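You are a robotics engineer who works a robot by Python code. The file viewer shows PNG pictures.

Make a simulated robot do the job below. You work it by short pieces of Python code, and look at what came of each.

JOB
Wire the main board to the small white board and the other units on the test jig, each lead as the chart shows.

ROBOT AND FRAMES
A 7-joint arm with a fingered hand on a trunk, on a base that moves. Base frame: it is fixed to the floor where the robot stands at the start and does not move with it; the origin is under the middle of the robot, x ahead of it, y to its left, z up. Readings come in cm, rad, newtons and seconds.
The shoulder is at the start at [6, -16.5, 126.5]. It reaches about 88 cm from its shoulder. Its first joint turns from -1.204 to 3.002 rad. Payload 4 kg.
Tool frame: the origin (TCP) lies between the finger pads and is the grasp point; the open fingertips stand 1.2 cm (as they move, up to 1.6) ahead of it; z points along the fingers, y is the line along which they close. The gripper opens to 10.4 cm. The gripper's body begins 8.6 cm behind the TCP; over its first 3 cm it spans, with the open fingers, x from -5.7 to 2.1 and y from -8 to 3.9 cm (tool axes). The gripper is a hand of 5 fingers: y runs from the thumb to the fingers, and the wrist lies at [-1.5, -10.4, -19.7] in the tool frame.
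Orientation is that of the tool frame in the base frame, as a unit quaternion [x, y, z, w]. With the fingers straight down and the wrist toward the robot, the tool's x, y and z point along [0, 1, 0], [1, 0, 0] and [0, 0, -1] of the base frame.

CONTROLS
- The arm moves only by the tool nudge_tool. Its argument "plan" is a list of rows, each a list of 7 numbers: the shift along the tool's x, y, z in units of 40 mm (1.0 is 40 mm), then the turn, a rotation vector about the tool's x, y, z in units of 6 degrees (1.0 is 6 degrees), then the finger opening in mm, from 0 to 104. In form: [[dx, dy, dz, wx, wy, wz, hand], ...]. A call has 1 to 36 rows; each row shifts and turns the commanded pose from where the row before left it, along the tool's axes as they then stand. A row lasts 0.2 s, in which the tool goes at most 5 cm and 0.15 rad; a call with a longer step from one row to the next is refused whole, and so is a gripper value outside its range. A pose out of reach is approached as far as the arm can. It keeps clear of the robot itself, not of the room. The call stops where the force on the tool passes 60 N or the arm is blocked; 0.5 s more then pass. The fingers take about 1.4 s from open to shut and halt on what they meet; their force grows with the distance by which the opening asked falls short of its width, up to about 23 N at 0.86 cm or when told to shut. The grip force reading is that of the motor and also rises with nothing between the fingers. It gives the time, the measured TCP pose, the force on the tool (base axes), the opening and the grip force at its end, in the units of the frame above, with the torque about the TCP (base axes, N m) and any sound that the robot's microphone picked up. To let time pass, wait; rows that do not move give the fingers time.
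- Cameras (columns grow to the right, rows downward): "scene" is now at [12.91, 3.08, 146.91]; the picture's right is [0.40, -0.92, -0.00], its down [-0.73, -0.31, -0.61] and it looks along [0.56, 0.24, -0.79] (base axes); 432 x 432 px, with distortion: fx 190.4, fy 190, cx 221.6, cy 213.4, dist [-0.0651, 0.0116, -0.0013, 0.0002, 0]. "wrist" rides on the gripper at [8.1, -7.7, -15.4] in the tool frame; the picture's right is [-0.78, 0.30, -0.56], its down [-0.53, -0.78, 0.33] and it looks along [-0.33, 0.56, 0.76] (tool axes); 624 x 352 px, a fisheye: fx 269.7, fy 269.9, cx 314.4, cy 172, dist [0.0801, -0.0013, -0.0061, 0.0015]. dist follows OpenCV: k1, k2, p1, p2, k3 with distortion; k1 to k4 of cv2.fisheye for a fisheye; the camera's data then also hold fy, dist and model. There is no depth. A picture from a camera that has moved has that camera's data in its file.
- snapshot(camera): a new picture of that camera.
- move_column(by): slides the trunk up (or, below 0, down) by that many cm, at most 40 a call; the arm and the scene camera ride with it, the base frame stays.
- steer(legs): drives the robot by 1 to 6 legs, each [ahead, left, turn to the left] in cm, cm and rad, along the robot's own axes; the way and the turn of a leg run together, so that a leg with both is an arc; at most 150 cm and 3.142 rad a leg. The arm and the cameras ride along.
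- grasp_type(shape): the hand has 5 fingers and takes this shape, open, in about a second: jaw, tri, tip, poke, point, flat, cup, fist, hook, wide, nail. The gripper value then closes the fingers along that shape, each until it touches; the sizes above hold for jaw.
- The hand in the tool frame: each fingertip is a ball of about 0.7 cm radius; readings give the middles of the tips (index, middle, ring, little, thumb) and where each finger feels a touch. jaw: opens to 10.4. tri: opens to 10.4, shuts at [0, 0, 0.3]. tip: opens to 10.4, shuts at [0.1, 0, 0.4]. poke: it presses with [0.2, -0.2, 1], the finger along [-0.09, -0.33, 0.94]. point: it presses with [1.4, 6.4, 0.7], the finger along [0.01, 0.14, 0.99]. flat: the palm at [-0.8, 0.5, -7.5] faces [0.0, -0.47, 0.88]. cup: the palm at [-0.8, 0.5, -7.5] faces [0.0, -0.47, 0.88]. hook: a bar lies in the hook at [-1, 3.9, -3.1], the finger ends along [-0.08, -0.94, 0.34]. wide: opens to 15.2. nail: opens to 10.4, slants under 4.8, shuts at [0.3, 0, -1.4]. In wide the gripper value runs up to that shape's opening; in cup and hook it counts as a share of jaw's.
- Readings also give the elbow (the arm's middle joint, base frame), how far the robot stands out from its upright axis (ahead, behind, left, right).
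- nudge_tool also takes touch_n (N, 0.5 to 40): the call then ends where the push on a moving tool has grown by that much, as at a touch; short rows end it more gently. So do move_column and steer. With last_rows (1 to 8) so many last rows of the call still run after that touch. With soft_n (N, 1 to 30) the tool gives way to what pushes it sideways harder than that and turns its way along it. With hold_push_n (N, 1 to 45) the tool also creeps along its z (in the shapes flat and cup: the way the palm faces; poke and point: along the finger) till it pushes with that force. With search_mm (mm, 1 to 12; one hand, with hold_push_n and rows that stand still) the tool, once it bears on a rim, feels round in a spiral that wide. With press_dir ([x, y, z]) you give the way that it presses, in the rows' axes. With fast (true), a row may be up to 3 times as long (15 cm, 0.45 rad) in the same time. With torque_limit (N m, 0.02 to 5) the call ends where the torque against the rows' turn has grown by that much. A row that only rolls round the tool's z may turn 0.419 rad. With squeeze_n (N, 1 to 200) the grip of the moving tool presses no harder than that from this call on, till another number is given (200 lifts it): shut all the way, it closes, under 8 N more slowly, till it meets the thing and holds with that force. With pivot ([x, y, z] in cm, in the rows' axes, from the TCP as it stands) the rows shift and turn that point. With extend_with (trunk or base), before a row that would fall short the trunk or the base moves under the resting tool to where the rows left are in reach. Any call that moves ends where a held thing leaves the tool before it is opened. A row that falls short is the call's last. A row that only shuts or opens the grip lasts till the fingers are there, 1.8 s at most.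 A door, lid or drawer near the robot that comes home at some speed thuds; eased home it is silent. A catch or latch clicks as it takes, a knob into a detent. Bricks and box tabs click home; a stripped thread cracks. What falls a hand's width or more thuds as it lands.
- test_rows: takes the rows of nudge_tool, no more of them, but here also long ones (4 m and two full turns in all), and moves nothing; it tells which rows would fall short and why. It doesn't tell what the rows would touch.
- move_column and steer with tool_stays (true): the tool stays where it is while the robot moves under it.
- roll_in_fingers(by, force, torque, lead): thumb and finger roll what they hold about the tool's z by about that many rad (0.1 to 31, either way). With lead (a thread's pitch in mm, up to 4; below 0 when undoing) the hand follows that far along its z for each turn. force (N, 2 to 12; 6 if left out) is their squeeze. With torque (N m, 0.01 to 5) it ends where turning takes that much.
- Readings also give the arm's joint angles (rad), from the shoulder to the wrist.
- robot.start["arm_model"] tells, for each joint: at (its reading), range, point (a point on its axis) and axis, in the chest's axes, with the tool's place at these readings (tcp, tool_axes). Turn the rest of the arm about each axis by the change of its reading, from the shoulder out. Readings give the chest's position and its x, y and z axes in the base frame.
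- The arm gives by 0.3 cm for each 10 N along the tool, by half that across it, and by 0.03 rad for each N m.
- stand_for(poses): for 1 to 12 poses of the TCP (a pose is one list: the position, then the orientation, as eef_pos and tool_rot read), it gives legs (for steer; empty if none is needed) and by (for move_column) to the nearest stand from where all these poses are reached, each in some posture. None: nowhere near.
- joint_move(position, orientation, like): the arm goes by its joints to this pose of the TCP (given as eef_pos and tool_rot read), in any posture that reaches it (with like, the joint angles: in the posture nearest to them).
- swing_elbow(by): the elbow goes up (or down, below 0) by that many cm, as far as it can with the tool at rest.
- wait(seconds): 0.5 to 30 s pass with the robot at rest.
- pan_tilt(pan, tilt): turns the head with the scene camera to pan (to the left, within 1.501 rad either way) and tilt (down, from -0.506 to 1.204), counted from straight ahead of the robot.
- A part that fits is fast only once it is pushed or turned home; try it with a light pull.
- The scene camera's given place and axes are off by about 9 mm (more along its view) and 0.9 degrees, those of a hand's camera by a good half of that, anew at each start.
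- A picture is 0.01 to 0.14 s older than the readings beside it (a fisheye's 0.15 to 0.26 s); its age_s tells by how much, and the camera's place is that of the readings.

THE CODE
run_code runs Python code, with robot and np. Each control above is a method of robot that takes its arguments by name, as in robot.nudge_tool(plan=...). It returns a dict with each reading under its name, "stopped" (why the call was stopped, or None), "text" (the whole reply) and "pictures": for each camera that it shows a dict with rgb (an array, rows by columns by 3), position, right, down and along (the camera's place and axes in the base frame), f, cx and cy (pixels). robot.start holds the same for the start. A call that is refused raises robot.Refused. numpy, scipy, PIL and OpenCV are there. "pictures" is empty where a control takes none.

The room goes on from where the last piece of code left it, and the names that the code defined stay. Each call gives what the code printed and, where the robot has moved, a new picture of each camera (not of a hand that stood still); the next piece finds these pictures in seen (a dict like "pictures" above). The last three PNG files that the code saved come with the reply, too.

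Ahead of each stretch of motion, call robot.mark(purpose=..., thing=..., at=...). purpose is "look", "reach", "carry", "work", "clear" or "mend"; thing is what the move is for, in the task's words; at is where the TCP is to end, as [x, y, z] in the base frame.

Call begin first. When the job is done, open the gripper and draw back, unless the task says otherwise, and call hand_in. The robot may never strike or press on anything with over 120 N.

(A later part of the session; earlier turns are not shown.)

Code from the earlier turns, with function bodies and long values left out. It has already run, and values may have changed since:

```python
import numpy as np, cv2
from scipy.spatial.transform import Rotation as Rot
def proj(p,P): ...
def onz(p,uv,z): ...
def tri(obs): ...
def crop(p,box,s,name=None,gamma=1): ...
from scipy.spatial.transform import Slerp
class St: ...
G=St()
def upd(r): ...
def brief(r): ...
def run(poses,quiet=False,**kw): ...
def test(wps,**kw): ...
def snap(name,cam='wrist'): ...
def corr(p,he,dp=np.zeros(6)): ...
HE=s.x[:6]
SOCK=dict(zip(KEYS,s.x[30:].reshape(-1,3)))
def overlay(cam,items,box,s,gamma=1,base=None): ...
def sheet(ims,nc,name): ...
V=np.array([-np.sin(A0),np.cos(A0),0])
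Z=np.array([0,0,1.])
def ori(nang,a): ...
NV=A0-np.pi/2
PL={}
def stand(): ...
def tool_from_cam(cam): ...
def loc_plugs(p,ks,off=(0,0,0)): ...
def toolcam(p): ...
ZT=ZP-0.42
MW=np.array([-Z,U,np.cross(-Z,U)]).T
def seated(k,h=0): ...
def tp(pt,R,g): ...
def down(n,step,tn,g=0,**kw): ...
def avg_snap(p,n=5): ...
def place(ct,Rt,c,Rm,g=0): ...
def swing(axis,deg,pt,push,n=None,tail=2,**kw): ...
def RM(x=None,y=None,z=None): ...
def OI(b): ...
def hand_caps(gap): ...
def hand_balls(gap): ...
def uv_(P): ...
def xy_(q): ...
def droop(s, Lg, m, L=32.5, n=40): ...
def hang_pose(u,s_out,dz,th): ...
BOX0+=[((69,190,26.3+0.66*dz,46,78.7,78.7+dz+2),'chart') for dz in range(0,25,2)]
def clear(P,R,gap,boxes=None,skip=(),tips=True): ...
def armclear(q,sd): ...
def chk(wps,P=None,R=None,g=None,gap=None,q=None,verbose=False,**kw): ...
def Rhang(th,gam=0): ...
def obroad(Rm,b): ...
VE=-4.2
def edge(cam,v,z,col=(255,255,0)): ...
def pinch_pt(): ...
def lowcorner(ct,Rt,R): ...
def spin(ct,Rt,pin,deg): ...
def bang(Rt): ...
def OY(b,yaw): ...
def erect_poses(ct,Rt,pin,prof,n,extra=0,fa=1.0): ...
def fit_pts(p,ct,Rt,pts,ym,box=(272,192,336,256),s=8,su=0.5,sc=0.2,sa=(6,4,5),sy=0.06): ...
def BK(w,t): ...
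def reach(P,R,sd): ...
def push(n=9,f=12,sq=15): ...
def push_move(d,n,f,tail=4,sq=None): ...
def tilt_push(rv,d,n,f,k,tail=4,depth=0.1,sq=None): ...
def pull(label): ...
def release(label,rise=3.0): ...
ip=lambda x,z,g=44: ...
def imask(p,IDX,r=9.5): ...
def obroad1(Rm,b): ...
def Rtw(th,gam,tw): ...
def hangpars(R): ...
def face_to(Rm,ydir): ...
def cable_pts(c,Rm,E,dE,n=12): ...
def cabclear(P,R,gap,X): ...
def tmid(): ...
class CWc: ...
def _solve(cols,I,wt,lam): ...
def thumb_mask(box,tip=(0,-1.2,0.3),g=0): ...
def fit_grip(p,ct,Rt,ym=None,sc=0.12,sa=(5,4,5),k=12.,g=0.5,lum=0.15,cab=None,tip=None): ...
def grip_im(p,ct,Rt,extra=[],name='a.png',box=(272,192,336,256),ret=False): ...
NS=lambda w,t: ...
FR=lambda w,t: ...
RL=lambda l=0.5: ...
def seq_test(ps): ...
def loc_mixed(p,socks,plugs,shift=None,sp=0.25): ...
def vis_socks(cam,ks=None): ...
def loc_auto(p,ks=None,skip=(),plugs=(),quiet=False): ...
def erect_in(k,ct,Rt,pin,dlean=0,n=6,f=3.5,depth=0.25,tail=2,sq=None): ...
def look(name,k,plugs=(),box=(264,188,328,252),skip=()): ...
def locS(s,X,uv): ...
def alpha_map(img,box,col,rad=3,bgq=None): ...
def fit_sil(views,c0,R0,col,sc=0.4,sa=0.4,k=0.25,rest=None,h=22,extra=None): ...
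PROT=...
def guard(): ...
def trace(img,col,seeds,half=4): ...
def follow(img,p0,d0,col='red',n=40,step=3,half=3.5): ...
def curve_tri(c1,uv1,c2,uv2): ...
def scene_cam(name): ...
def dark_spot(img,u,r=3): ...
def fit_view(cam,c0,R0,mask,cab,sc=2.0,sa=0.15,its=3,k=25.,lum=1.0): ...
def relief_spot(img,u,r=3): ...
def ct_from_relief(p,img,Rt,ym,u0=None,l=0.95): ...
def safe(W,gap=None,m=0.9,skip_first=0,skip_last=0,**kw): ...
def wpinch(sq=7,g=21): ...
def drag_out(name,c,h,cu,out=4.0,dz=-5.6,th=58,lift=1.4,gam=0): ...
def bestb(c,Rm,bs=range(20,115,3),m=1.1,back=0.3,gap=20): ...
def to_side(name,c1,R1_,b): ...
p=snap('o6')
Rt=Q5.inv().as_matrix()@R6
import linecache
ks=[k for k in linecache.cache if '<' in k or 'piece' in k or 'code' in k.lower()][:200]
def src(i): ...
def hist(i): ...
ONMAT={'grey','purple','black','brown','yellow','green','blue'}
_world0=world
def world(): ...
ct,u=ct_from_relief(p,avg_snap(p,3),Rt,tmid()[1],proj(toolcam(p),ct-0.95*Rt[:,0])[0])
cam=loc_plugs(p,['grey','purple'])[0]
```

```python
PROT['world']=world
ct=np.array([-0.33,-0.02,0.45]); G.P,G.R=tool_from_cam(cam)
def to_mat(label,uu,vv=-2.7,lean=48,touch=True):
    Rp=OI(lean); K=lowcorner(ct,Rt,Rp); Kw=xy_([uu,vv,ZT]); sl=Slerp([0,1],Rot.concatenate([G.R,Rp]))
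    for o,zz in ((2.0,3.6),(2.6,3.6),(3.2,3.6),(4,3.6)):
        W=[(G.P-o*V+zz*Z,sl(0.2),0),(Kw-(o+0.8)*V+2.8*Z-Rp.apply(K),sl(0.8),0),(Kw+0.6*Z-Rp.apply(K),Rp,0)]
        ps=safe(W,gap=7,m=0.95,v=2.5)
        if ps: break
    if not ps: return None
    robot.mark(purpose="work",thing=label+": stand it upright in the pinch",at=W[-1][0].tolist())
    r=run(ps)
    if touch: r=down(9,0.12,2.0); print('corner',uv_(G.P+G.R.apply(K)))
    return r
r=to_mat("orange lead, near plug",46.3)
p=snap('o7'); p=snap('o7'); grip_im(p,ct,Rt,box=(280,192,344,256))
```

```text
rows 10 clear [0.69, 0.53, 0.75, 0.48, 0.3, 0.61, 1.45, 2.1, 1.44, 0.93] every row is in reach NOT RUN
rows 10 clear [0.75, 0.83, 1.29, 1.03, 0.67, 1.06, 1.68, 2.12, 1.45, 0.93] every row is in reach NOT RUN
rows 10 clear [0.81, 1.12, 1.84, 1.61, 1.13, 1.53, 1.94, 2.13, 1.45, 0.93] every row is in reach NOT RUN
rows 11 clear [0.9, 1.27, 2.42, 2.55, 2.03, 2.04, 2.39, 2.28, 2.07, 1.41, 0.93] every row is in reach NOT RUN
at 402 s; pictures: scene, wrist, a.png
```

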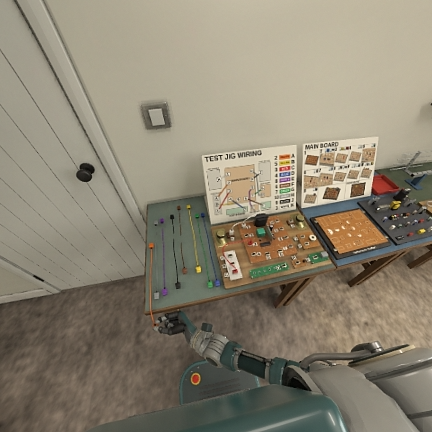

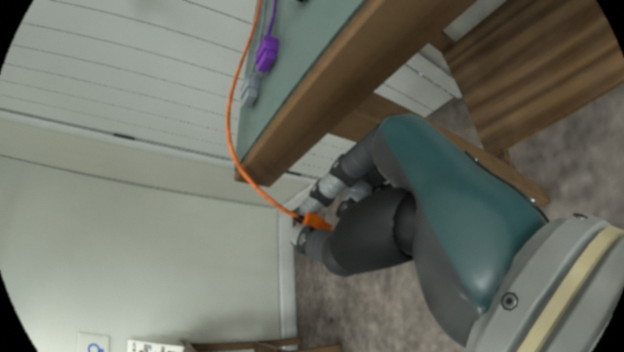

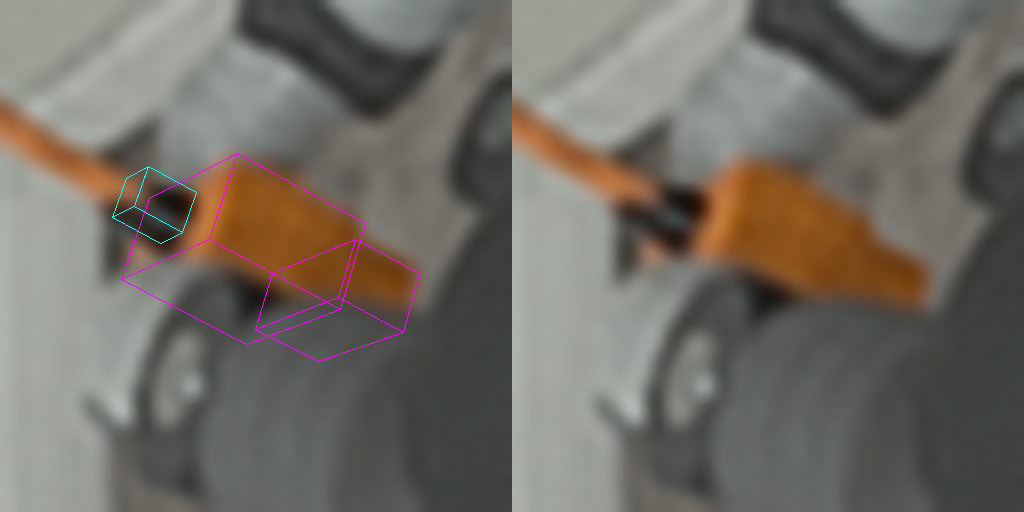

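```python
def to_mat(label,uu,vv=-2.7,lean=48,touch=True):
    Rp=OI(lean); K=lowcorner(ct,Rt,Rp); Kw=xy_([uu,vv,ZT]); sl=Slerp([0,1],Rot.concatenate([G.R,Rp]))
    for o,zz in ((2.6,3.6),(3.3,3.6),(4,3.6)):
        W=[(G.P-o*V+zz*Z,sl(0.2),0),(Kw-(o+0.8)*V+2.8*Z-Rp.apply(K),sl(0.8),0),(Kw+0.6*Z-Rp.apply(K),Rp,0)]
        ps=safe(W,gap=7,m=1.1,v=2.5,skip_first=1,skip_last=1)
        if ps: break
    if not ps: return None
    robot.mark(purpose="work",thing=label+": stand it upright in the pinch",at=W[-1][0].tolist())
    r=run(ps)
    if touch: r=down(9,0.12,2.0); print('corner',uv_(G.P+G.R.apply(K)))
    return r
r=to_mat("orange lead, near plug",46.3)
p=snap('o7'); p=snap('o7'); grip_im(p,ct,Rt,box=(280,192,344,256))
```

```text
rows 10 clear [0.75, 0.83, 1.29, 1.03, 0.67, 1.06, 1.68, 2.12, 1.45, 0.93] every row is in reach NOT RUN
rows 10 clear [0.82, 1.17, 1.93, 1.71, 1.22, 1.6, 1.99, 2.13, 1.46, 0.93] every row is in reach OK
t 404.6 | eef_pos [45.86, -0.78, 80.81] | tool_rot [-0.021, 0.914, -0.009, -0.406] | wrist_force [-0.3, -0.1, -0.9] | wrist_torque [-0.01, -0.02, 0.0] | finger_gap 0.7 | grip_force 5.9 | joint angles [-0.11, 0.309, -0.822, 1.944, 0.044, -0.637, 1.166] | elbow [86.47, -31.02, 92.69]
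   >> None ['touch: [[0.05, 0.45, 0.39], -, -, -, [0.08, -0.52, 0.35]]', "joints allow a turn about the tool's z of: [0.873, -5.411]"]
   err [-0.14 -0.24  0.09] [ 0.04 -0.1  -0.08]
t 407.0 | eef_pos [45.98, -0.71, 79.95] | tool_rot [-0.021, 0.913, -0.008, -0.406] | wrist_force [0.1, 0.3, 1.3] | wrist_torque [0.01, 0.01, -0.02] | finger_gap 0.71 | grip_force 5.7 | joint angles [-0.112, 0.305, -0.822, 1.916, 0.044, -0.609, 1.162] | elbow [86.55, -31.36, 92.59]
   >> stopped in row 9: the force on the tool changed by as much as was asked; the commanded pose now lies on the row's line, as far along as the tool got ['touch: [[0.17, 0.37, 0.42], -, -, -, [0.1, -0.48, 0.27]]', "joints allow a turn about the tool's z of: [0.873, -5.411]", "stopped in row 9: the force on the tool changed by as much as was asked; the commanded pose now lies on the row's line, as far along as the tool got"]
[[0.14, 0.9, 0.41], [-0.86, -0.23, -5.92], [-2.41, -0.42, -6.52], [-3.74, -0.57, -7.03], [0.18, -1.13, 0.26]]
corner [46.28 -2.87 77.93]
at 408 s; pictures: scene, wrist, a.png
```

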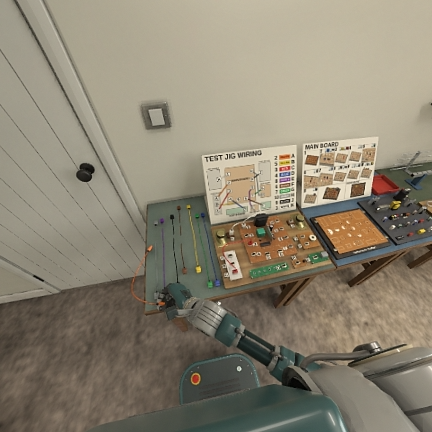

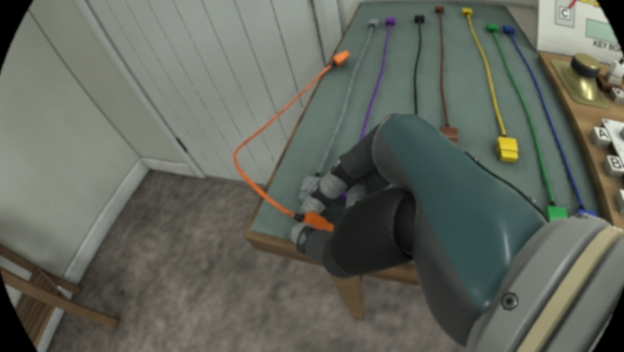

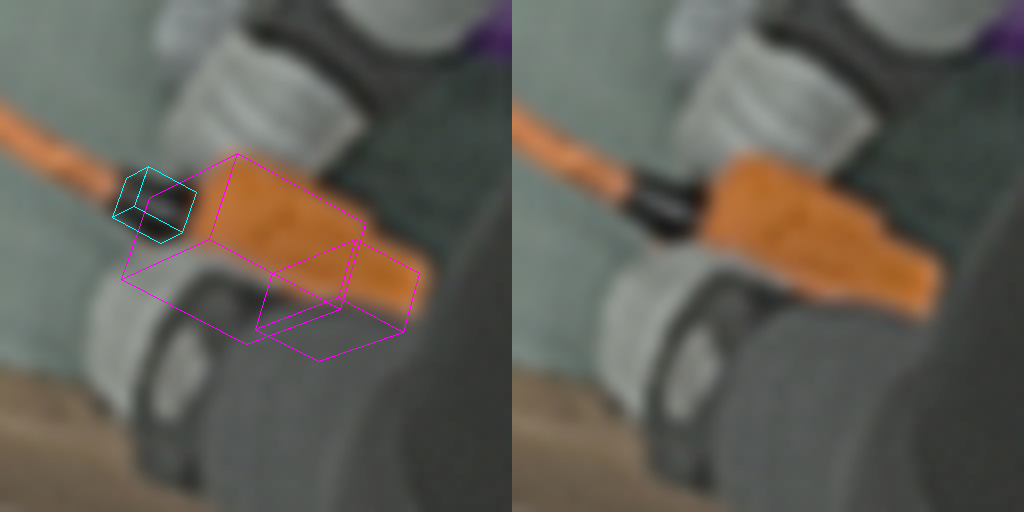

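```python
pin=np.array([0.12,-0.04,0.37]); ct,Rt=spin(ct+np.array([-0.04,0,0]),Rt,pin,-2); print(bang(Rt),Rt.T@(pin-ct))
ps,(c_e,R_e),al=erect_poses(ct,Rt,pin,([0,0.45,1],[0,-4,-28]),14,extra=2,fa=0.72); print(al,bang(R_e),[clear(p_,r_,7,tips=False)[0] for p_,r_,g_ in ps],seq_test(ps))
pd=ps[7][1].inv().apply([0,0,-1.]).tolist()
r=run(ps+[ps[-1]],hold_push_n=2.5,press_dir=pd,squeeze_n=6); print(r['fingertips'])
p=snap('o8'); p=snap('o8'); print(uv_(G.P+G.R.apply(tmid())))
grip_im(p,c_e,R_e)
```

```text
95.23202222906625 [-0.49  0.11  0.01]
47.28923132049421 19.942790908572025 [0.97, 1.1, 1.21, 1.31, 1.39, 1.45, 1.51, 1.52, 1.51, 1.49, 1.52, 1.55, 1.58, 1.6] every row is in reach
t 412.6 | eef_pos [47.55, -0.66, 79.73] | tool_rot [-0.023, 0.985, -0.004, -0.172] | wrist_force [0.0, -0.6, 2.4] | wrist_torque [0.0, 0.04, -0.03] | finger_gap 0.57 | grip_force 5.6 | joint angles [-0.051, 0.159, -0.901, 1.981, -0.267, -1.176, 1.03] | elbow [81.47, -29.23, 91.79]
   >> None ['touch: [[0.24, 0.4, 0.26], -, -, -, [0.08, -0.66, 0.18]]', "joints allow a turn about the tool's z of: [0.698, -1.396]"]
   err [-0.01 -0.02 -0.35] [-0.12 -0.14  0.04]
[[0.15, 0.56, 0.28], [-0.86, -0.23, -5.92], [-2.41, -0.42, -6.52], [-3.74, -0.57, -7.03], [0.08, -0.82, 0.2]]
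[47.24 -3.02 79.58]
at 413 s; pictures: scene, wrist, a.png
```

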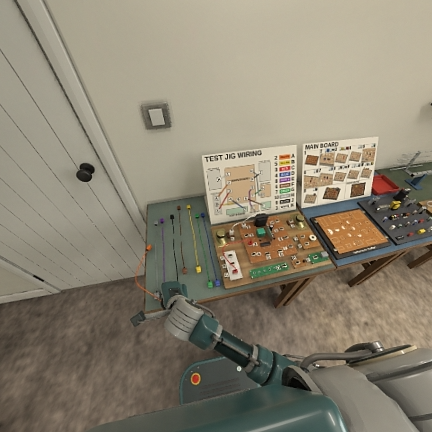

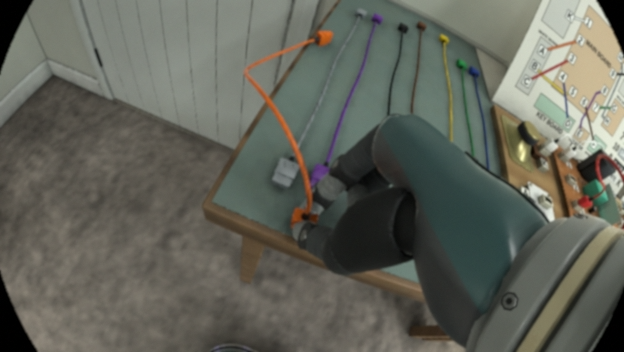

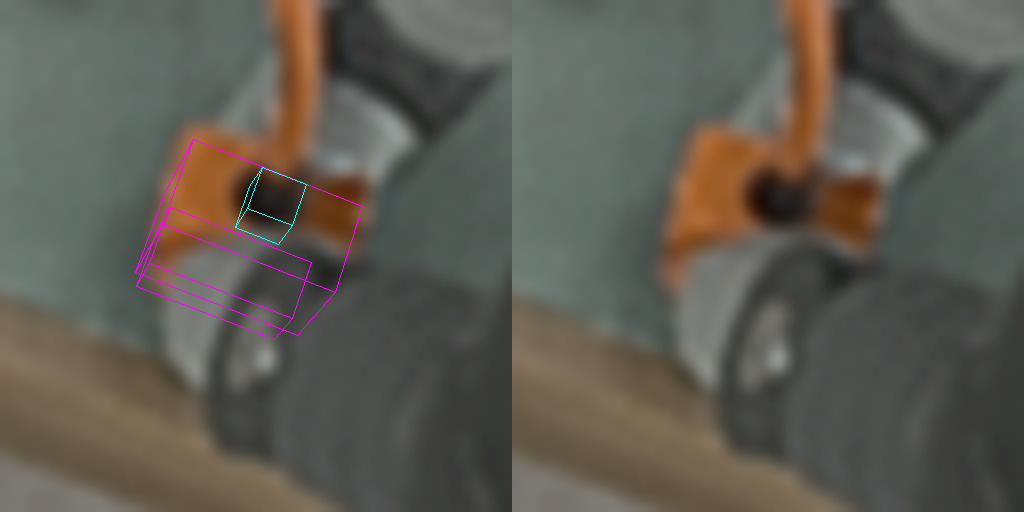

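```python
cam=loc_auto(p,plugs=['grey','purple']); G.P,G.R=tool_from_cam(cam); print('pinch',uv_(G.P+G.R.apply(tmid())))
pts=[(BK(-1,-1),(192,122)),(BK(1,-1),(378,178)),(BK(-1,1),(168,215)),(FR(-1,1),(150,272)),(RL(0.4),(270,198))]
c9,R9=fit_pts(p,c_e+0.3*-R_e[:,0],R_e,pts,tmid()[1],sa=(5,3,4))
print('pin in plug',R9.T@(tmid()-c9)); print('l world',uv_(G.R.apply(R9[:,0])),'w',uv_(G.R.apply(R9[:,1])),'nose',uv_(G.P+G.R.apply(c9+1.39*R9[:,0])))
grip_im(p,c9,R9)
print(G.r['text'])
```

```text
loc d [ 0.04  0.02 -0.04] {'grey': 0.1, 'purple': 12.6}
pinch [47.37 -2.99 79.4 ]
held c [ 0.23 -0.1   0.33] b 24.5 tilt 3.3 twist 3.8 nose [-0.34 -0.02  1.59] [ 0.1  0.9 -0.7  0.8 -0.4  0.5  0.  -0.5  0.8 -1.5]
pin in plug [-0.07  0.11  0.03]
l world [ 0.08  0.06 -1.  ] w [0.99 0.06 0.08] nose [47.38 -2.88 77.94]
t: 412.6
eef_pos: [47.55, -0.66, 79.73]
tool_rot: [-0.023, 0.985, -0.004, -0.172]
wrist_force: [0.0, -0.6, 2.4]
wrist_torque: [0.0, 0.04, -0.03]
finger_gap: 0.57
grip_force: 5.6
shape: tip
fingertips: [[0.15, 0.56, 0.28], [-0.86, -0.23, -5.92], [-2.41, -0.42, -6.52], [-3.74, -0.57, -7.03], [0.08, -0.82, 0.2]]
touch: [[0.24, 0.4, 0.26], -, -, -, [0.08, -0.66, 0.18]]
joint angles: [-0.051, 0.159, -0.901, 1.981, -0.267, -1.176, 1.03]
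elbow: [81.47, -29.23, 91.79]
joints allow a turn about the tool's z of: [0.698, -1.396]
trunk travel left (down, up): [-75.0, 16.0]
robot x, y, heading: [60.95, -35.53, 1.584]
stands out: [39.2, 24.0, 24.0, 27.7]
chest position: [61.26, -35.17, 125.47]
chest axes: [[-0.0119, 0.9999, -0.0006], [-0.9999, -0.0119, 0.0012], [0.0012, 0.0006, 1.0]]
head pan, tilt: [-0.199, 0.852]
at 413 s; pictures: a.png
```

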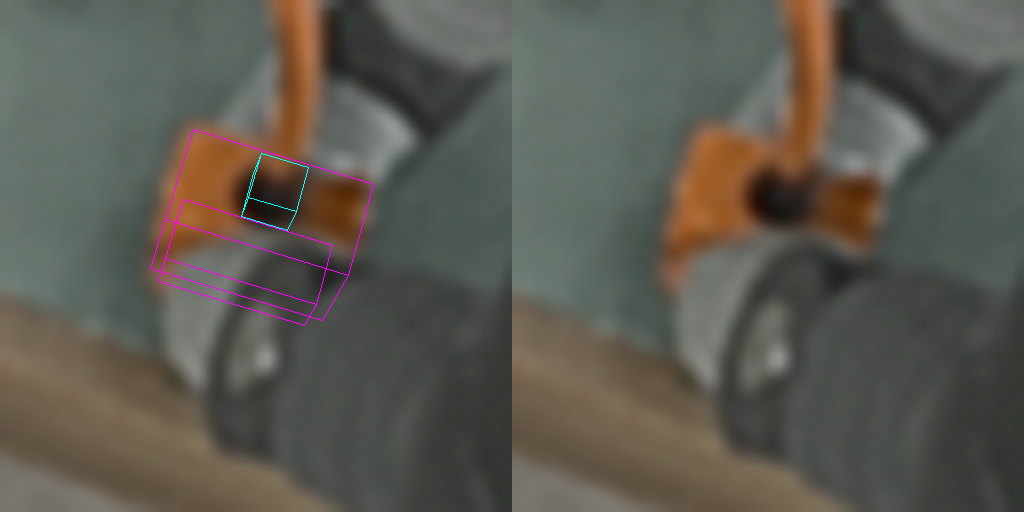

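```python
ct,Rt=spin(c9,R9,tmid(),2.5); print(bang(Rt))
Rc=OY(20,0)
W=[(G.P+np.array([-0.5,-1.0,5]),G.R,0),(np.array([46.,-7,91]),Rc,0),(np.array([50.,-13,97]),Rc,0)]
chk(W,gap=7,v=2.6); print(test(W))
W2=[(np.array([50.,-13,97]),Rc,0),(np.array([62.,-11,92]),Rc,0),(np.array([69.,-6,87]),Rc,0),place(ct,Rt,seated('A',0.71+1.0),MW)]
print(test(W2)); chk(W2,gap=7)
```

```text
22.03340737946204
rows 11 clear [0.83, 2.68, 4.89, 7.23, 9, 9, 9, 9, 9, 9, 9] min (0.83, 'slab', [0.0, -1.2, 0.4]) arm (16.8, 'slab') ik 3.05 margin 0.05 q [ 0.16  0.09 -1.35  2.46 -0.43 -1.96  1.23]
would fall short: row 3 (row 3: the arm would meet the robot's body; short by 5.9 cm and 0.0 rad; the last pose is in reach with the trunk moved by 10.0 cm; with extend_with the robot looks for a place from which the rows are in reach)
fingertips at the last pose, as now bent (base frame): [[49.7, -12.5, 96.8], [52.9, -13.0, 102.3], [54.6, -13.1, 102.4], [55.9, -13.2, 102.3], [49.9, -13.8, 96.9]]
would fall short: row 1, 2, 3, 4 (row 1: the arm would meet the robot's body; short by 6.0 cm and 0.0 rad; another posture of the arm reaches the last pose; with extend_with the robot looks for a place from which the rows are in reach)
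fingertips at the last pose, as now bent (base frame): [[72.6, 13.2, 83.6], [76.0, 12.8, 88.9], [77.7, 12.5, 89.0], [79.0, 12.4, 88.9], [72.7, 11.9, 83.7]]
rows 21 clear [0.91, 3.07, 5.95, 9, 9, 9, 9, 9, 9, 9, 9, 9, 9, 9, 7.12, 4.51, 1.86, 0.78, 1.48, 1.57, 1.46] min (0.78, 'SC', [0.0, -1.2, 0.4]) arm (15.1, 'slab') ik 6.82 margin 0.05 q [ 0.34  0.91 -0.8   1.96  0.6  -0.87  1.06]
at 413 s; pictures: scene, wrist
```

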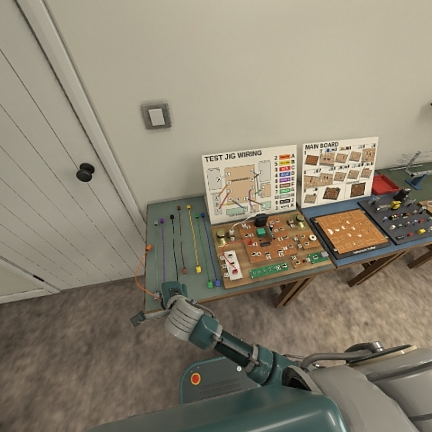

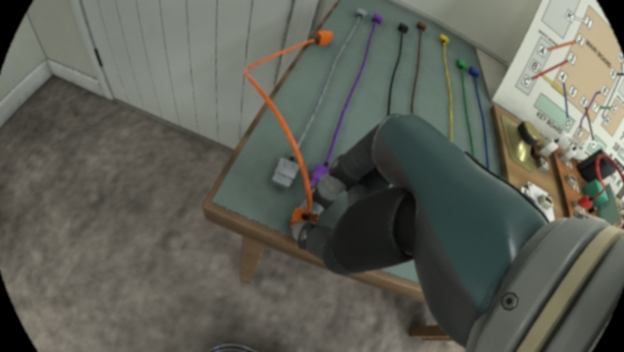

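```python
sd0=stand(); print(sd0)
for up in (0,8,16):
    sd=(sd0[0],sd0[1],sd0[2],sd0[3]+up); print('up',up)
    o=[]
    for k in ['A','B','2','5','4','D','6','F','E','8','7','G','H','10','9','J']:
        w=tp(SOCK[k]+0.7*Z,OI(20),0); o.append((k,reach(w[0],w[1],sd)))
    print(o); o=[]
    for nm,P_,R_ in [('mat48',xy_([50,-2.7,79.8]),OI(48)),('side',xy_([45,-7.8,72.7]),obroad1(Rhang(68),94)),('side65',xy_([65,-7.8,72.7]),obroad1(Rhang(68),94)),('brown',PL['brown'][0],ori(NV,33)),('grey',PL['grey'][0],ori(NV,33)),('hang66',xy_([66,-8,66]),OY(29,-60)),('hang90',xy_([90,-8,62]),OY(29,-60)),('hi50',[50,-12,97],OI(20)),('hi62',[62,-9,92],OI(20)),('hi69',[69,-6,88],OI(20)),('hi80',[80,-6,88],OI(20)),('hi90',[90,-6,88],OI(20))]:
        o.append((nm,reach(np.array(P_,float),R_,sd)))
    print(o)
```

```text
(61.26, -35.17, np.float64(1.5826969550734384), 125.47)
up 0
[('A', np.float64(0.0)), ('B', np.float64(0.0)), ('2', np.float64(0.0)), ('5', np.float64(0.0)), ('4', np.float64(0.0)), ('D', np.float64(0.0)), ('6', np.float64(0.0)), ('F', np.float64(0.0)), ('E', np.float64(0.0)), ('8', np.float64(0.0)), ('7', np.float64(0.0)), ('G', np.float64(0.0)), ('H', np.float64(0.0)), ('10', np.float64(0.0)), ('9', np.float64(0.0)), ('J', np.float64(0.0))]
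[('mat48', np.float64(0.0)), ('side', np.float64(0.0)), ('side65', np.float64(0.0)), ('brown', np.float64(0.0)), ('grey', np.float64(0.0)), ('hang66', np.float64(0.0)), ('hang90', np.float64(0.0)), ('hi50', np.float64(3.6)), ('hi62', np.float64(6.9)), ('hi69', np.float64(3.0)), ('hi80', np.float64(0.6)), ('hi90', np.float64(0.0))]
up 8
[('A', np.float64(0.0)), ('B', np.float64(0.0)), ('2', np.float64(0.0)), ('5', np.float64(0.0)), ('4', np.float64(0.0)), ('D', np.float64(0.0)), ('6', np.float64(0.0)), ('F', np.float64(0.0)), ('E', np.float64(0.0)), ('8', np.float64(0.0)), ('7', np.float64(0.0)), ('G', np.float64(0.0)), ('H', np.float64(0.0)), ('10', np.float64(0.0)), ('9', np.float64(0.0)), ('J', np.float64(0.0))]
[('mat48', np.float64(0.0)), ('side', np.float64(0.0)), ('side65', np.float64(0.0)), ('brown', np.float64(0.4)), ('grey', np.float64(0.0)), ('hang66', np.float64(0.0)), ('hang90', np.float64(0.0)), ('hi50', np.float64(0.0)), ('hi62', np.float64(0.2)), ('hi69', np.float64(0.0)), ('hi80', np.float64(0.0)), ('hi90', np.float64(0.0))]
up 16
[('A', np.float64(0.0)), ('B', np.float64(0.0)), ('2', np.float64(0.0)), ('5', np.float64(0.0)), ('4', np.float64(0.0)), ('D', np.float64(0.0)), ('6', np.float64(0.0)), ('F', np.float64(0.0)), ('E', np.float64(0.0)), ('8', np.float64(0.0)), ('7', np.float64(0.0)), ('G', np.float64(0.0)), ('H', np.float64(0.0)), ('10', np.float64(0.9)), ('9', np.float64(0.0)), ('J', np.float64(2.6))]
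[('mat48', np.float64(0.0)), ('side', np.float64(3.2)), ('side65', np.float64(2.8)), ('brown', np.float64(4.4)), ('grey', np.float64(2.2)), ('hang66', np.float64(0.0)), ('hang90', np.float64(0.0)), ('hi50', np.float64(0.0)), ('hi62', np.float64(0.0)), ('hi69', np.float64(0.0)), ('hi80', np.float64(0.0)), ('hi90', np.float64(0.0))]
at 413 s; pictures: none, as the robot has not moved
```

```python
robot.mark(purpose="carry",thing="orange lead, near plug, to socket A",at=place(ct,Rt,seated('A',0.71+0.7),MW)[0].tolist())
r=upd(robot.move_column(by=8)); brief(r)
W=[(np.array([46.5,-6,93]),Rc,0),(np.array([50.,-11.5,96]),Rc,0)]
ps=safe(W,gap=7,v=2.4)
if ps: run(ps)
```

```text
t 414.2 | eef_pos [47.69, -0.55, 87.5] | tool_rot [-0.022, 0.985, -0.005, -0.172] | wrist_force [-0.3, 0.3, 0.4] | wrist_torque [-0.02, 0.01, 0.04] | finger_gap 0.67 | grip_force 5.7 | joint angles [-0.051, 0.161, -0.902, 1.977, -0.267, -1.175, 1.033] | elbow [81.65, -29.54, 99.53]
   >> None ['touch: [[0.19, 0.4, 0.34], -, -, -, [0.24, -0.47, 0.16]]']
rows 9 clear [8.01, 9, 9, 9, 9, 9, 9, 9, 9] every row is in reach OK
t 416.6 | eef_pos [50.06, -11.58, 95.95] | tool_rot [-0.027, 0.984, -0.005, -0.174] | wrist_force [-0.1, -0.3, -0.2] | wrist_torque [0.01, 0.0, 0.0] | finger_gap 0.6 | grip_force 5.8 | joint angles [-0.267, 0.223, -1.056, 2.382, -0.489, -1.415, 1.016] | elbow [83.4, -37.17, 100.76]
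   >> None ['touch: [[0.22, 0.35, 0.33], -, -, -, [0.23, -0.49, 0.21]]', "joints allow a turn about the tool's z of: [0.349, -5.585]"]
   err [ 0.06 -0.08 -0.05] [-0.03  0.06  0.46]
at 417 s; pictures: scene, wrist
```

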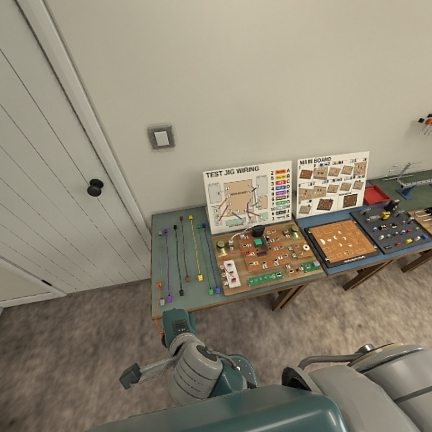

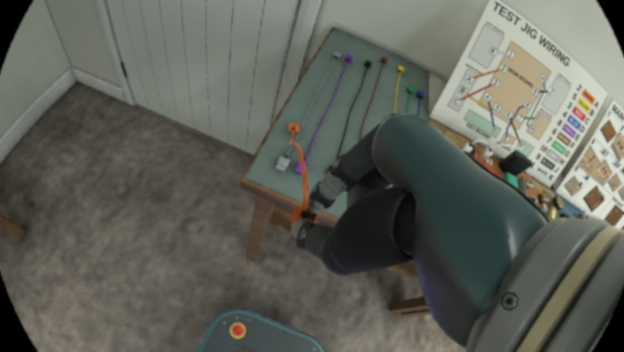

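```python
p=snap('o9'); s=scene_cam('so9'); cam=corr(p,HE)
sheet([crop(p,(240,90,380,250),5,gamma=0.8),crop(s,(130,250,200,340),9,gamma=0.8)],2,'a.png')
print(uv_(onz(cam,[(294,128)],78.6)), uv_(onz(s,[(159.5,285)],78.6)))
```

```text
scene shift [-0.2 -0.4]
[[43.71  7.89 78.6 ]] [[44.14  7.18 78.6 ]]
at 417 s; pictures: a.png
```

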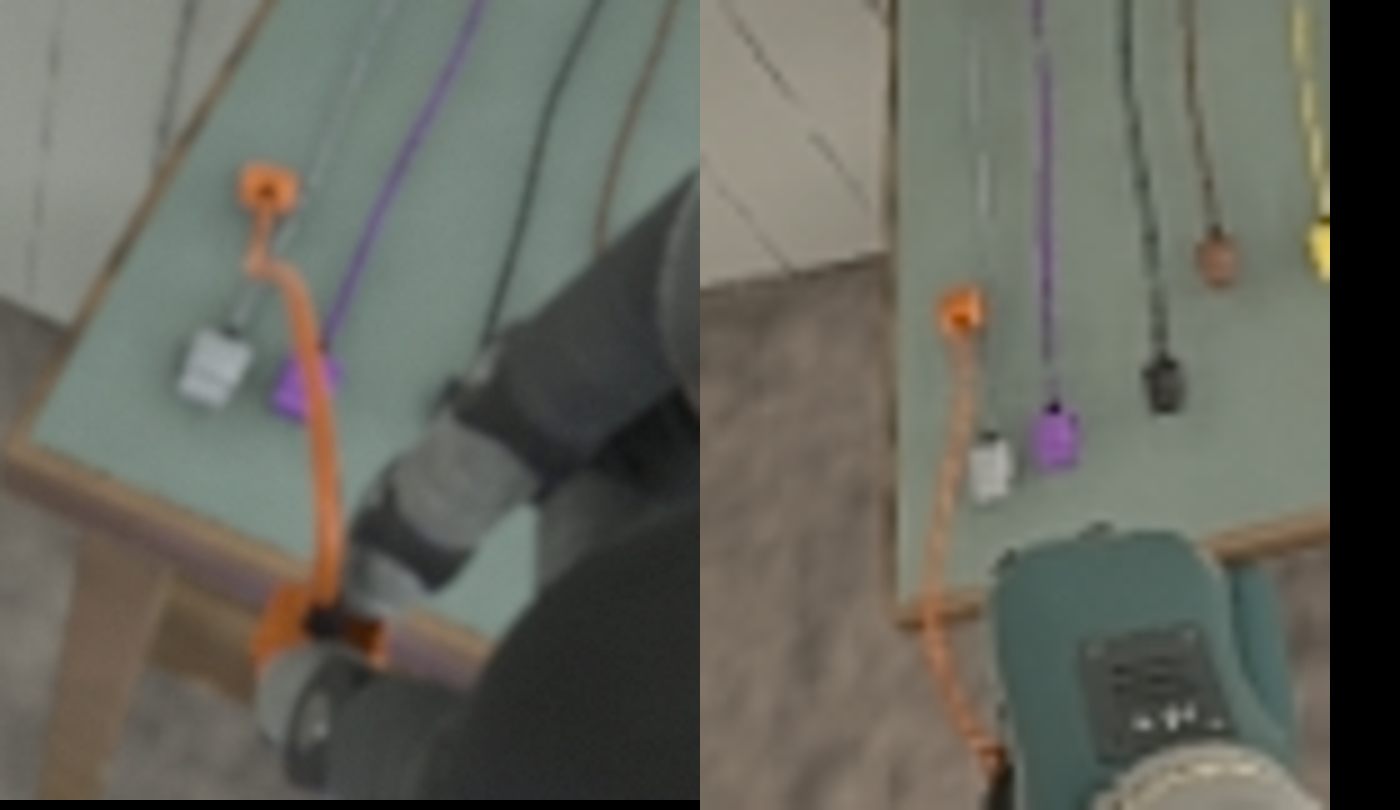

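```python
for z_,ln in ((102,32),(102,40),(101,32)):
    W=[(np.array([49.,-11,z_]),OI(ln),0),(np.array([56.,-9,z_-1]),OI(ln),0)]
    print(z_,ln,test(W).split('\n')[0])
for yaw in (-20,20):
    W=[(np.array([49.,-11,102]),OY(32,yaw),0),(np.array([56.,-9,101]),OY(32,yaw),0)]; print(yaw,test(W).split('\n')[0])
```

```text
102 32 would fall short: row 1, 2 (row 1: the arm would meet the robot's body; short by 4.1 cm and 0.14 rad; the last pose is in reach with the trunk moved by 5.0 cm; with extend_with the robot looks for a place from which the rows are in reach)
102 40 would fall short: row 1, 2 (row 1: the arm would meet the robot's body; short by 1.8 cm and 0.105 rad; the last pose is in reach with the trunk moved by 5.0 cm; with extend_with the robot looks for a place from which the rows are in reach)
101 32 would fall short: row 1, 2 (row 1: the arm would meet the robot's body; short by 2.7 cm and 0.105 rad; the last pose is in reach with the trunk moved by 5.0 cm; with extend_with the robot looks for a place from which the rows are in reach)
-20 would fall short: row 1, 2 (row 1: the arm would meet the robot's body; short by 4.9 cm and 0.332 rad; the last pose is in reach with the trunk moved by 5.0 cm; with extend_with the robot looks for a place from which the rows are in reach)
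20 would fall short: row 2 (row 2: joint 4 at its end (1 is at the shoulder); short by 6.9 cm and 0.0 rad; the last pose is in reach with the trunk moved by 5.0 cm; with extend_with the robot looks for a place from which the rows are in reach)
at 417 s; pictures: scene, wrist
```

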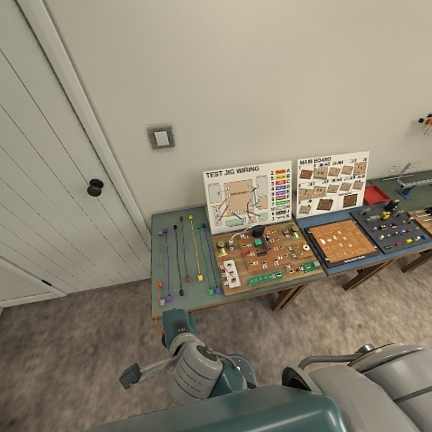

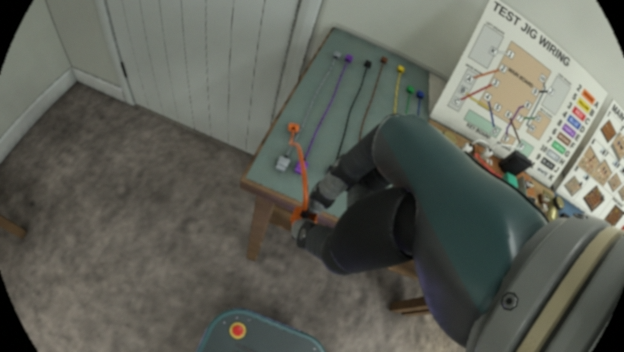

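```python
r=upd(robot.move_column(by=7)); brief(r)
p=snap('o10'); 
W=[(np.array([51.,-11,103]),OI(30),0),(np.array([60.,-9,100]),OI(33),0)]
ps=safe(W,gap=7,v=2.0,acc=3)
if ps: run(ps)
sheet([crop(p,(200,60,400,280),4,gamma=0.8)],1,'a.png')
```

```text
t 418.0 | eef_pos [49.94, -11.52, 103.11] | tool_rot [-0.027, 0.984, -0.005, -0.174] | wrist_force [0.5, 0.4, 0.7] | wrist_torque [-0.02, -0.01, -0.03] | finger_gap 0.36 | grip_force 6.1 | joint angles [-0.26, 0.222, -1.059, 2.391, -0.485, -1.429, 1.012] | elbow [83.7, -36.59, 107.32]
   >> None ['touch: [[0.23, 0.48, 0.26], -, -, -, [0.07, -0.52, 0.26]]']
rows 10 clear [9, 9, 9, 9, 9, 9, 9, 9, 9, 9] every row is in reach OK
t 420.5 | eef_pos [60.06, -9.01, 99.99] | tool_rot [-0.02, 0.959, -0.007, -0.284] | wrist_force [-0.2, -0.1, -0.9] | wrist_torque [-0.02, 0.01, -0.01] | finger_gap 0.33 | grip_force 5.9 | joint angles [-0.354, 0.717, -0.75, 2.414, -0.106, -0.869, 1.264] | elbow [99.17, -36.65, 114.97]
   >> None ['touch: [[0.15, 0.51, 0.34], -, -, -, [0.13, -0.43, 0.23]]', "joints allow a turn about the tool's z of: [1.396, -5.585]"]
   err [ 0.06 -0.01 -0.01] [-0.12 -0.01 -0.27]
at 421 s; pictures: scene, wrist, a.png
```

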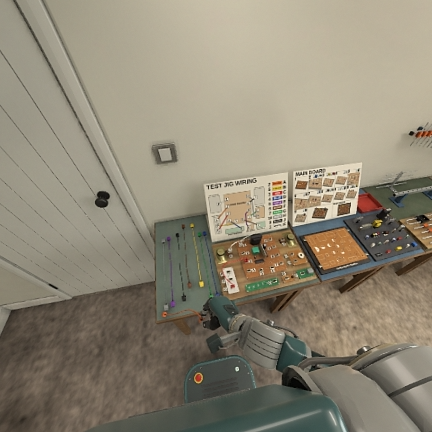

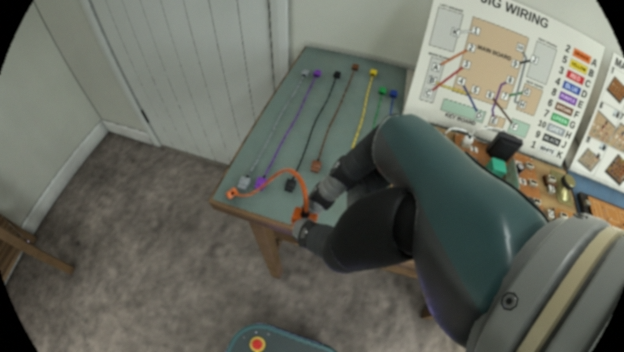

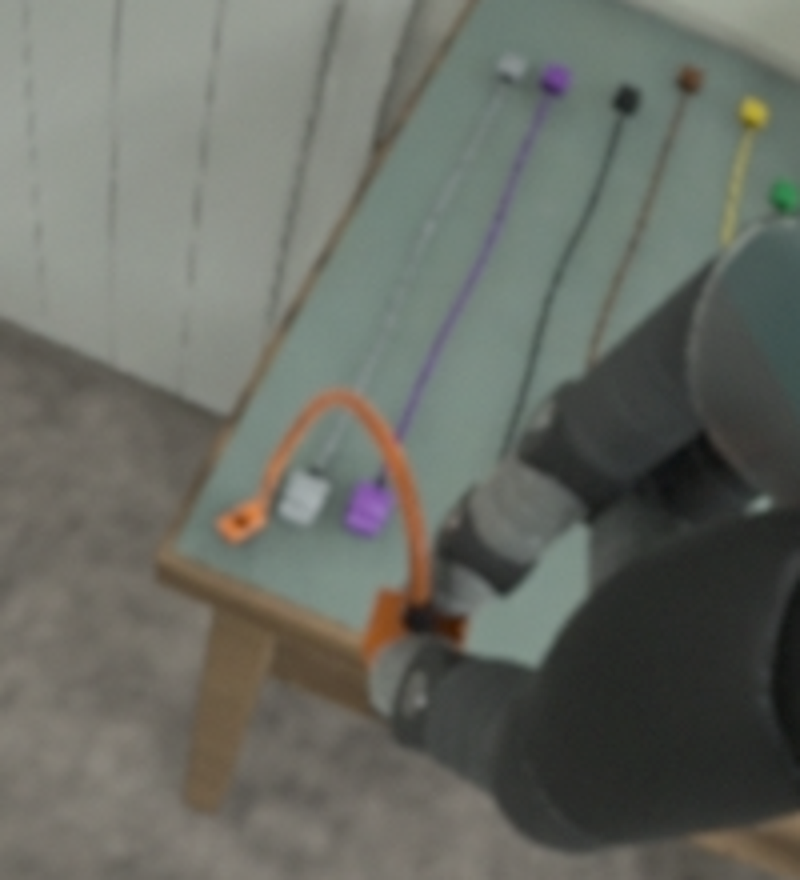

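```python
p=snap('o11'); s=scene_cam('so11'); cam=corr(p,HE)
def colspot(img,u,col,r=6):
    u=np.round(u).astype(int); box=(u[0]-r,u[1]-r,u[0]+r+1,u[1]+r+1); A=alpha_map(img,box,col,3)**2
    yy,xx=np.mgrid[box[1]:box[3],box[0]:box[2]]; return np.array([(A*xx).sum(),(A*yy).sum()])/A.sum()
u1=colspot(p['rgb'],(232,193),'orange',5); u2=colspot(s['rgb'],(165,314),'orange',3); print(u1,u2)
X=tri([(cam,u1),(s,u2)]); print(X)
sheet([crop(p,(200,150,330,240),6,gamma=0.8),crop(s,(150,280,230,340),10,gamma=0.8)],2,'a.png')
```

```text
scene shift [-0.4 -0.4]
[231.88 192.03] [164.06 313.73]
(array([44.76, -0.83, 81.11]), [array([ 0.3, -0.2]), array([-0.1,  0.1])])
at 421 s; pictures: a.png
```

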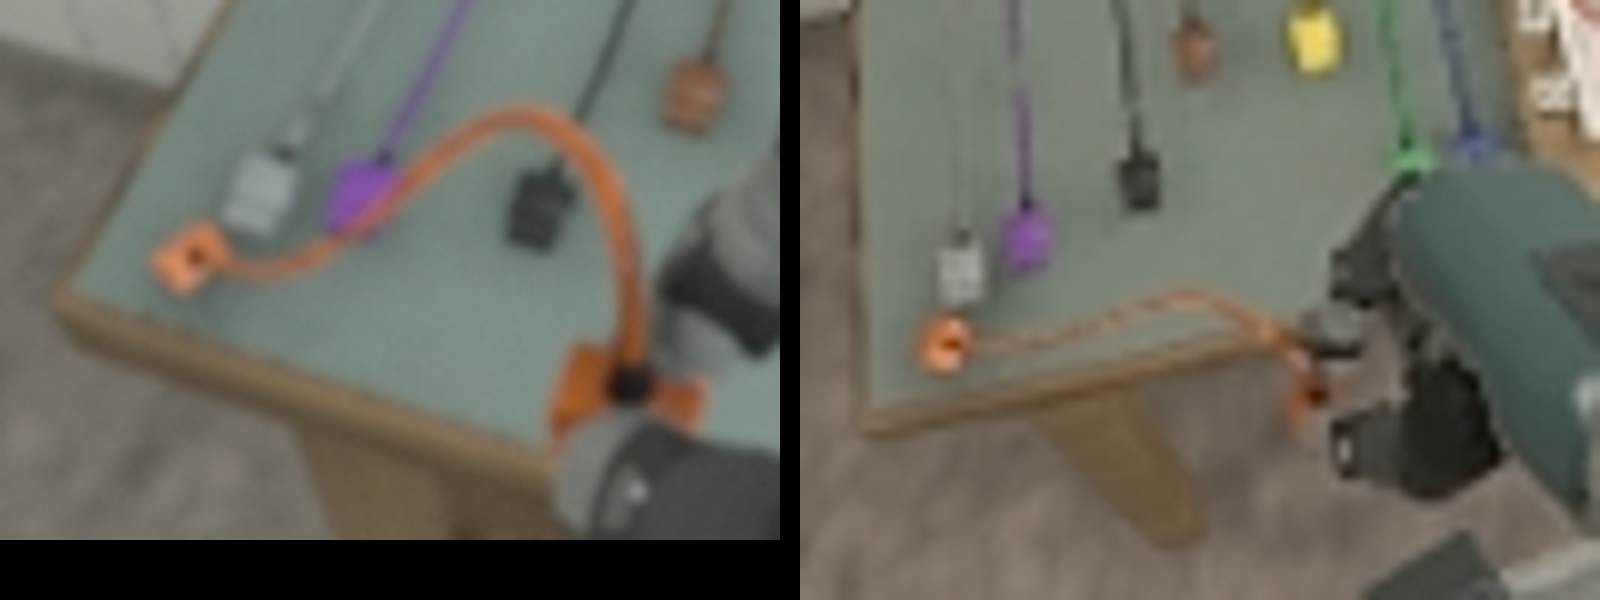

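```python
for W in ([(np.array([66.,-11,99]),OI(33),0),(np.array([72.,-8,94]),OI(30),0)],[(np.array([66.,-9.5,98]),OI(33),0),(np.array([72.,-7.5,93]),OI(30),0)]):
    ps=safe(W,gap=7,v=2.0,acc=3)
    if ps: run(ps); break
p=snap('o12'); p=snap('o12'); s=snap('so12','scene')
sheet([crop(p,(160,120,400,330),3,gamma=0.8),crop(s,(160,270,280,380),6,gamma=0.8)],2,'a.png')
```

```text
rows 11 clear [9, 9, 9, 9, 9, 9, 9, 9, 9, 9, 9] every row is in reach OK
t 423.1 | eef_pos [72.02, -8.03, 93.9] | tool_rot [-0.023, 0.965, -0.004, -0.262] | wrist_force [0.0, -0.5, 0.0] | wrist_torque [0.03, -0.03, -0.03] | finger_gap 0.33 | grip_force 6.3 | joint angles [-0.518, 1.018, -0.538, 2.229, -0.049, -0.461, 1.386] | elbow [106.18, -36.47, 123.3]
   >> None ['touch: [[0.1, 0.55, 0.31], -, -, -, [0.13, -0.41, 0.34]]', "joints allow a turn about the tool's z of: [1.745, -5.061]"]
   err [ 0.02 -0.03 -0.1 ] [ 0.23  0.38 -0.03]
at 423 s; pictures: scene, wrist, a.png
```

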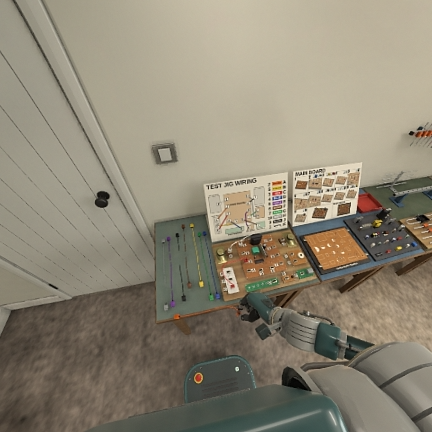

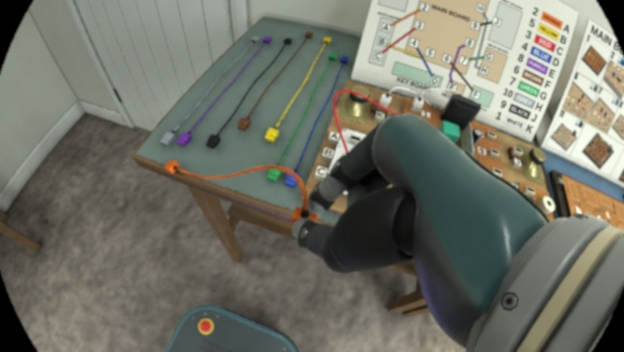

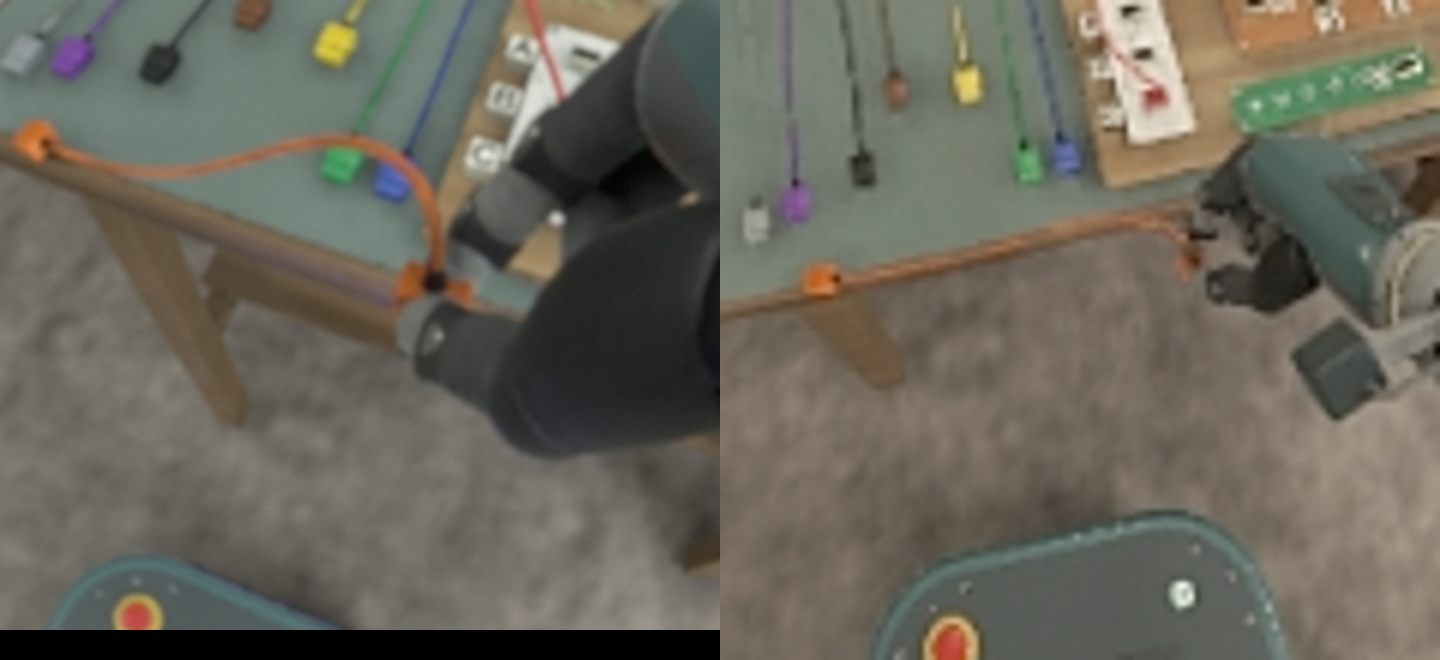

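```python
cam=loc_auto(p,plugs=['black','brown','yellow','green']); s=scene_cam('so12')
u1=colspot(p['rgb'],(172,167),'orange',5); u2=colspot(s['rgb'],(177,316.5),'orange',3); print(u1,u2)
X=tri([(cam,u1),(s,u2)]); print(uv_(X[0]),X[1])
E=np.array([xy_([u_,VE,ZT]) for u_ in np.linspace(42,56,8)])
sheet([overlay(cam,[((0,255,255),[q]) for q in proj(cam,E)],(140,140,220,200),9,0.8),overlay(s,[((0,255,255),[q]) for q in proj(s,E)],(157,301,197,331),18,0.8)],2,'a.png')
```

```text
loc d [-0.06 -0.04 -0.03] {'black': 0.6, 'brown': 0.3, 'yellow': 0.3, 'green': 1.6}
scene shift [-0.4 -0.4]
[171.76 166.73] [176.48 316.6 ]
[49.1  -4.32 79.02] [array([-0.3,  0.3]), array([ 0. , -0.2])]
at 423 s; pictures: a.png
```

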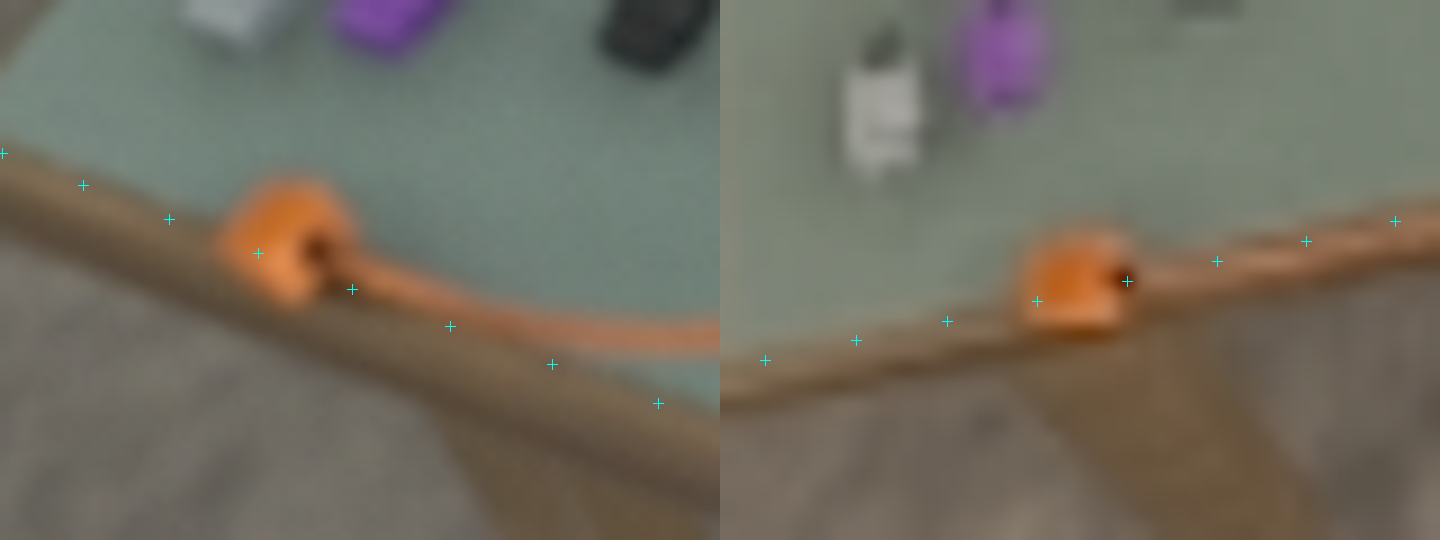

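```python
W=[(np.array([76.5,-10.5,95]),OI(30),0)]
ps=safe(W,gap=7,v=1.5,acc=2)
if ps: run(ps)
p=snap('o13'); p=snap('o13'); s=snap('so13','scene')
sheet([crop(p,(160,120,400,330),3,gamma=0.8),crop(s,(160,270,280,380),6,gamma=0.8)],2,'a.png')
```

```text
rows 6 clear [9, 9, 9, 9, 9, 9] every row is in reach OK
t 425.2 | eef_pos [76.27, -10.52, 95.12] | tool_rot [-0.023, 0.966, -0.005, -0.257] | wrist_force [0.7, -0.3, -0.6] | wrist_torque [-0.03, 0.0, -0.01] | finger_gap 0.33 | grip_force 5.8 | joint angles [-0.799, 1.127, -0.305, 2.26, -0.148, -0.337, 1.518] | elbow [107.85, -38.28, 128.49]
   >> None ['touch: [[0.09, 0.49, 0.26], -, -, -, [0.08, -0.44, 0.32]]', "joints allow a turn about the tool's z of: [1.745, -5.061]"]
   err [-0.23 -0.02  0.12] [ 0.13 -0.2   0.  ]
at 426 s; pictures: scene, wrist, a.png
```

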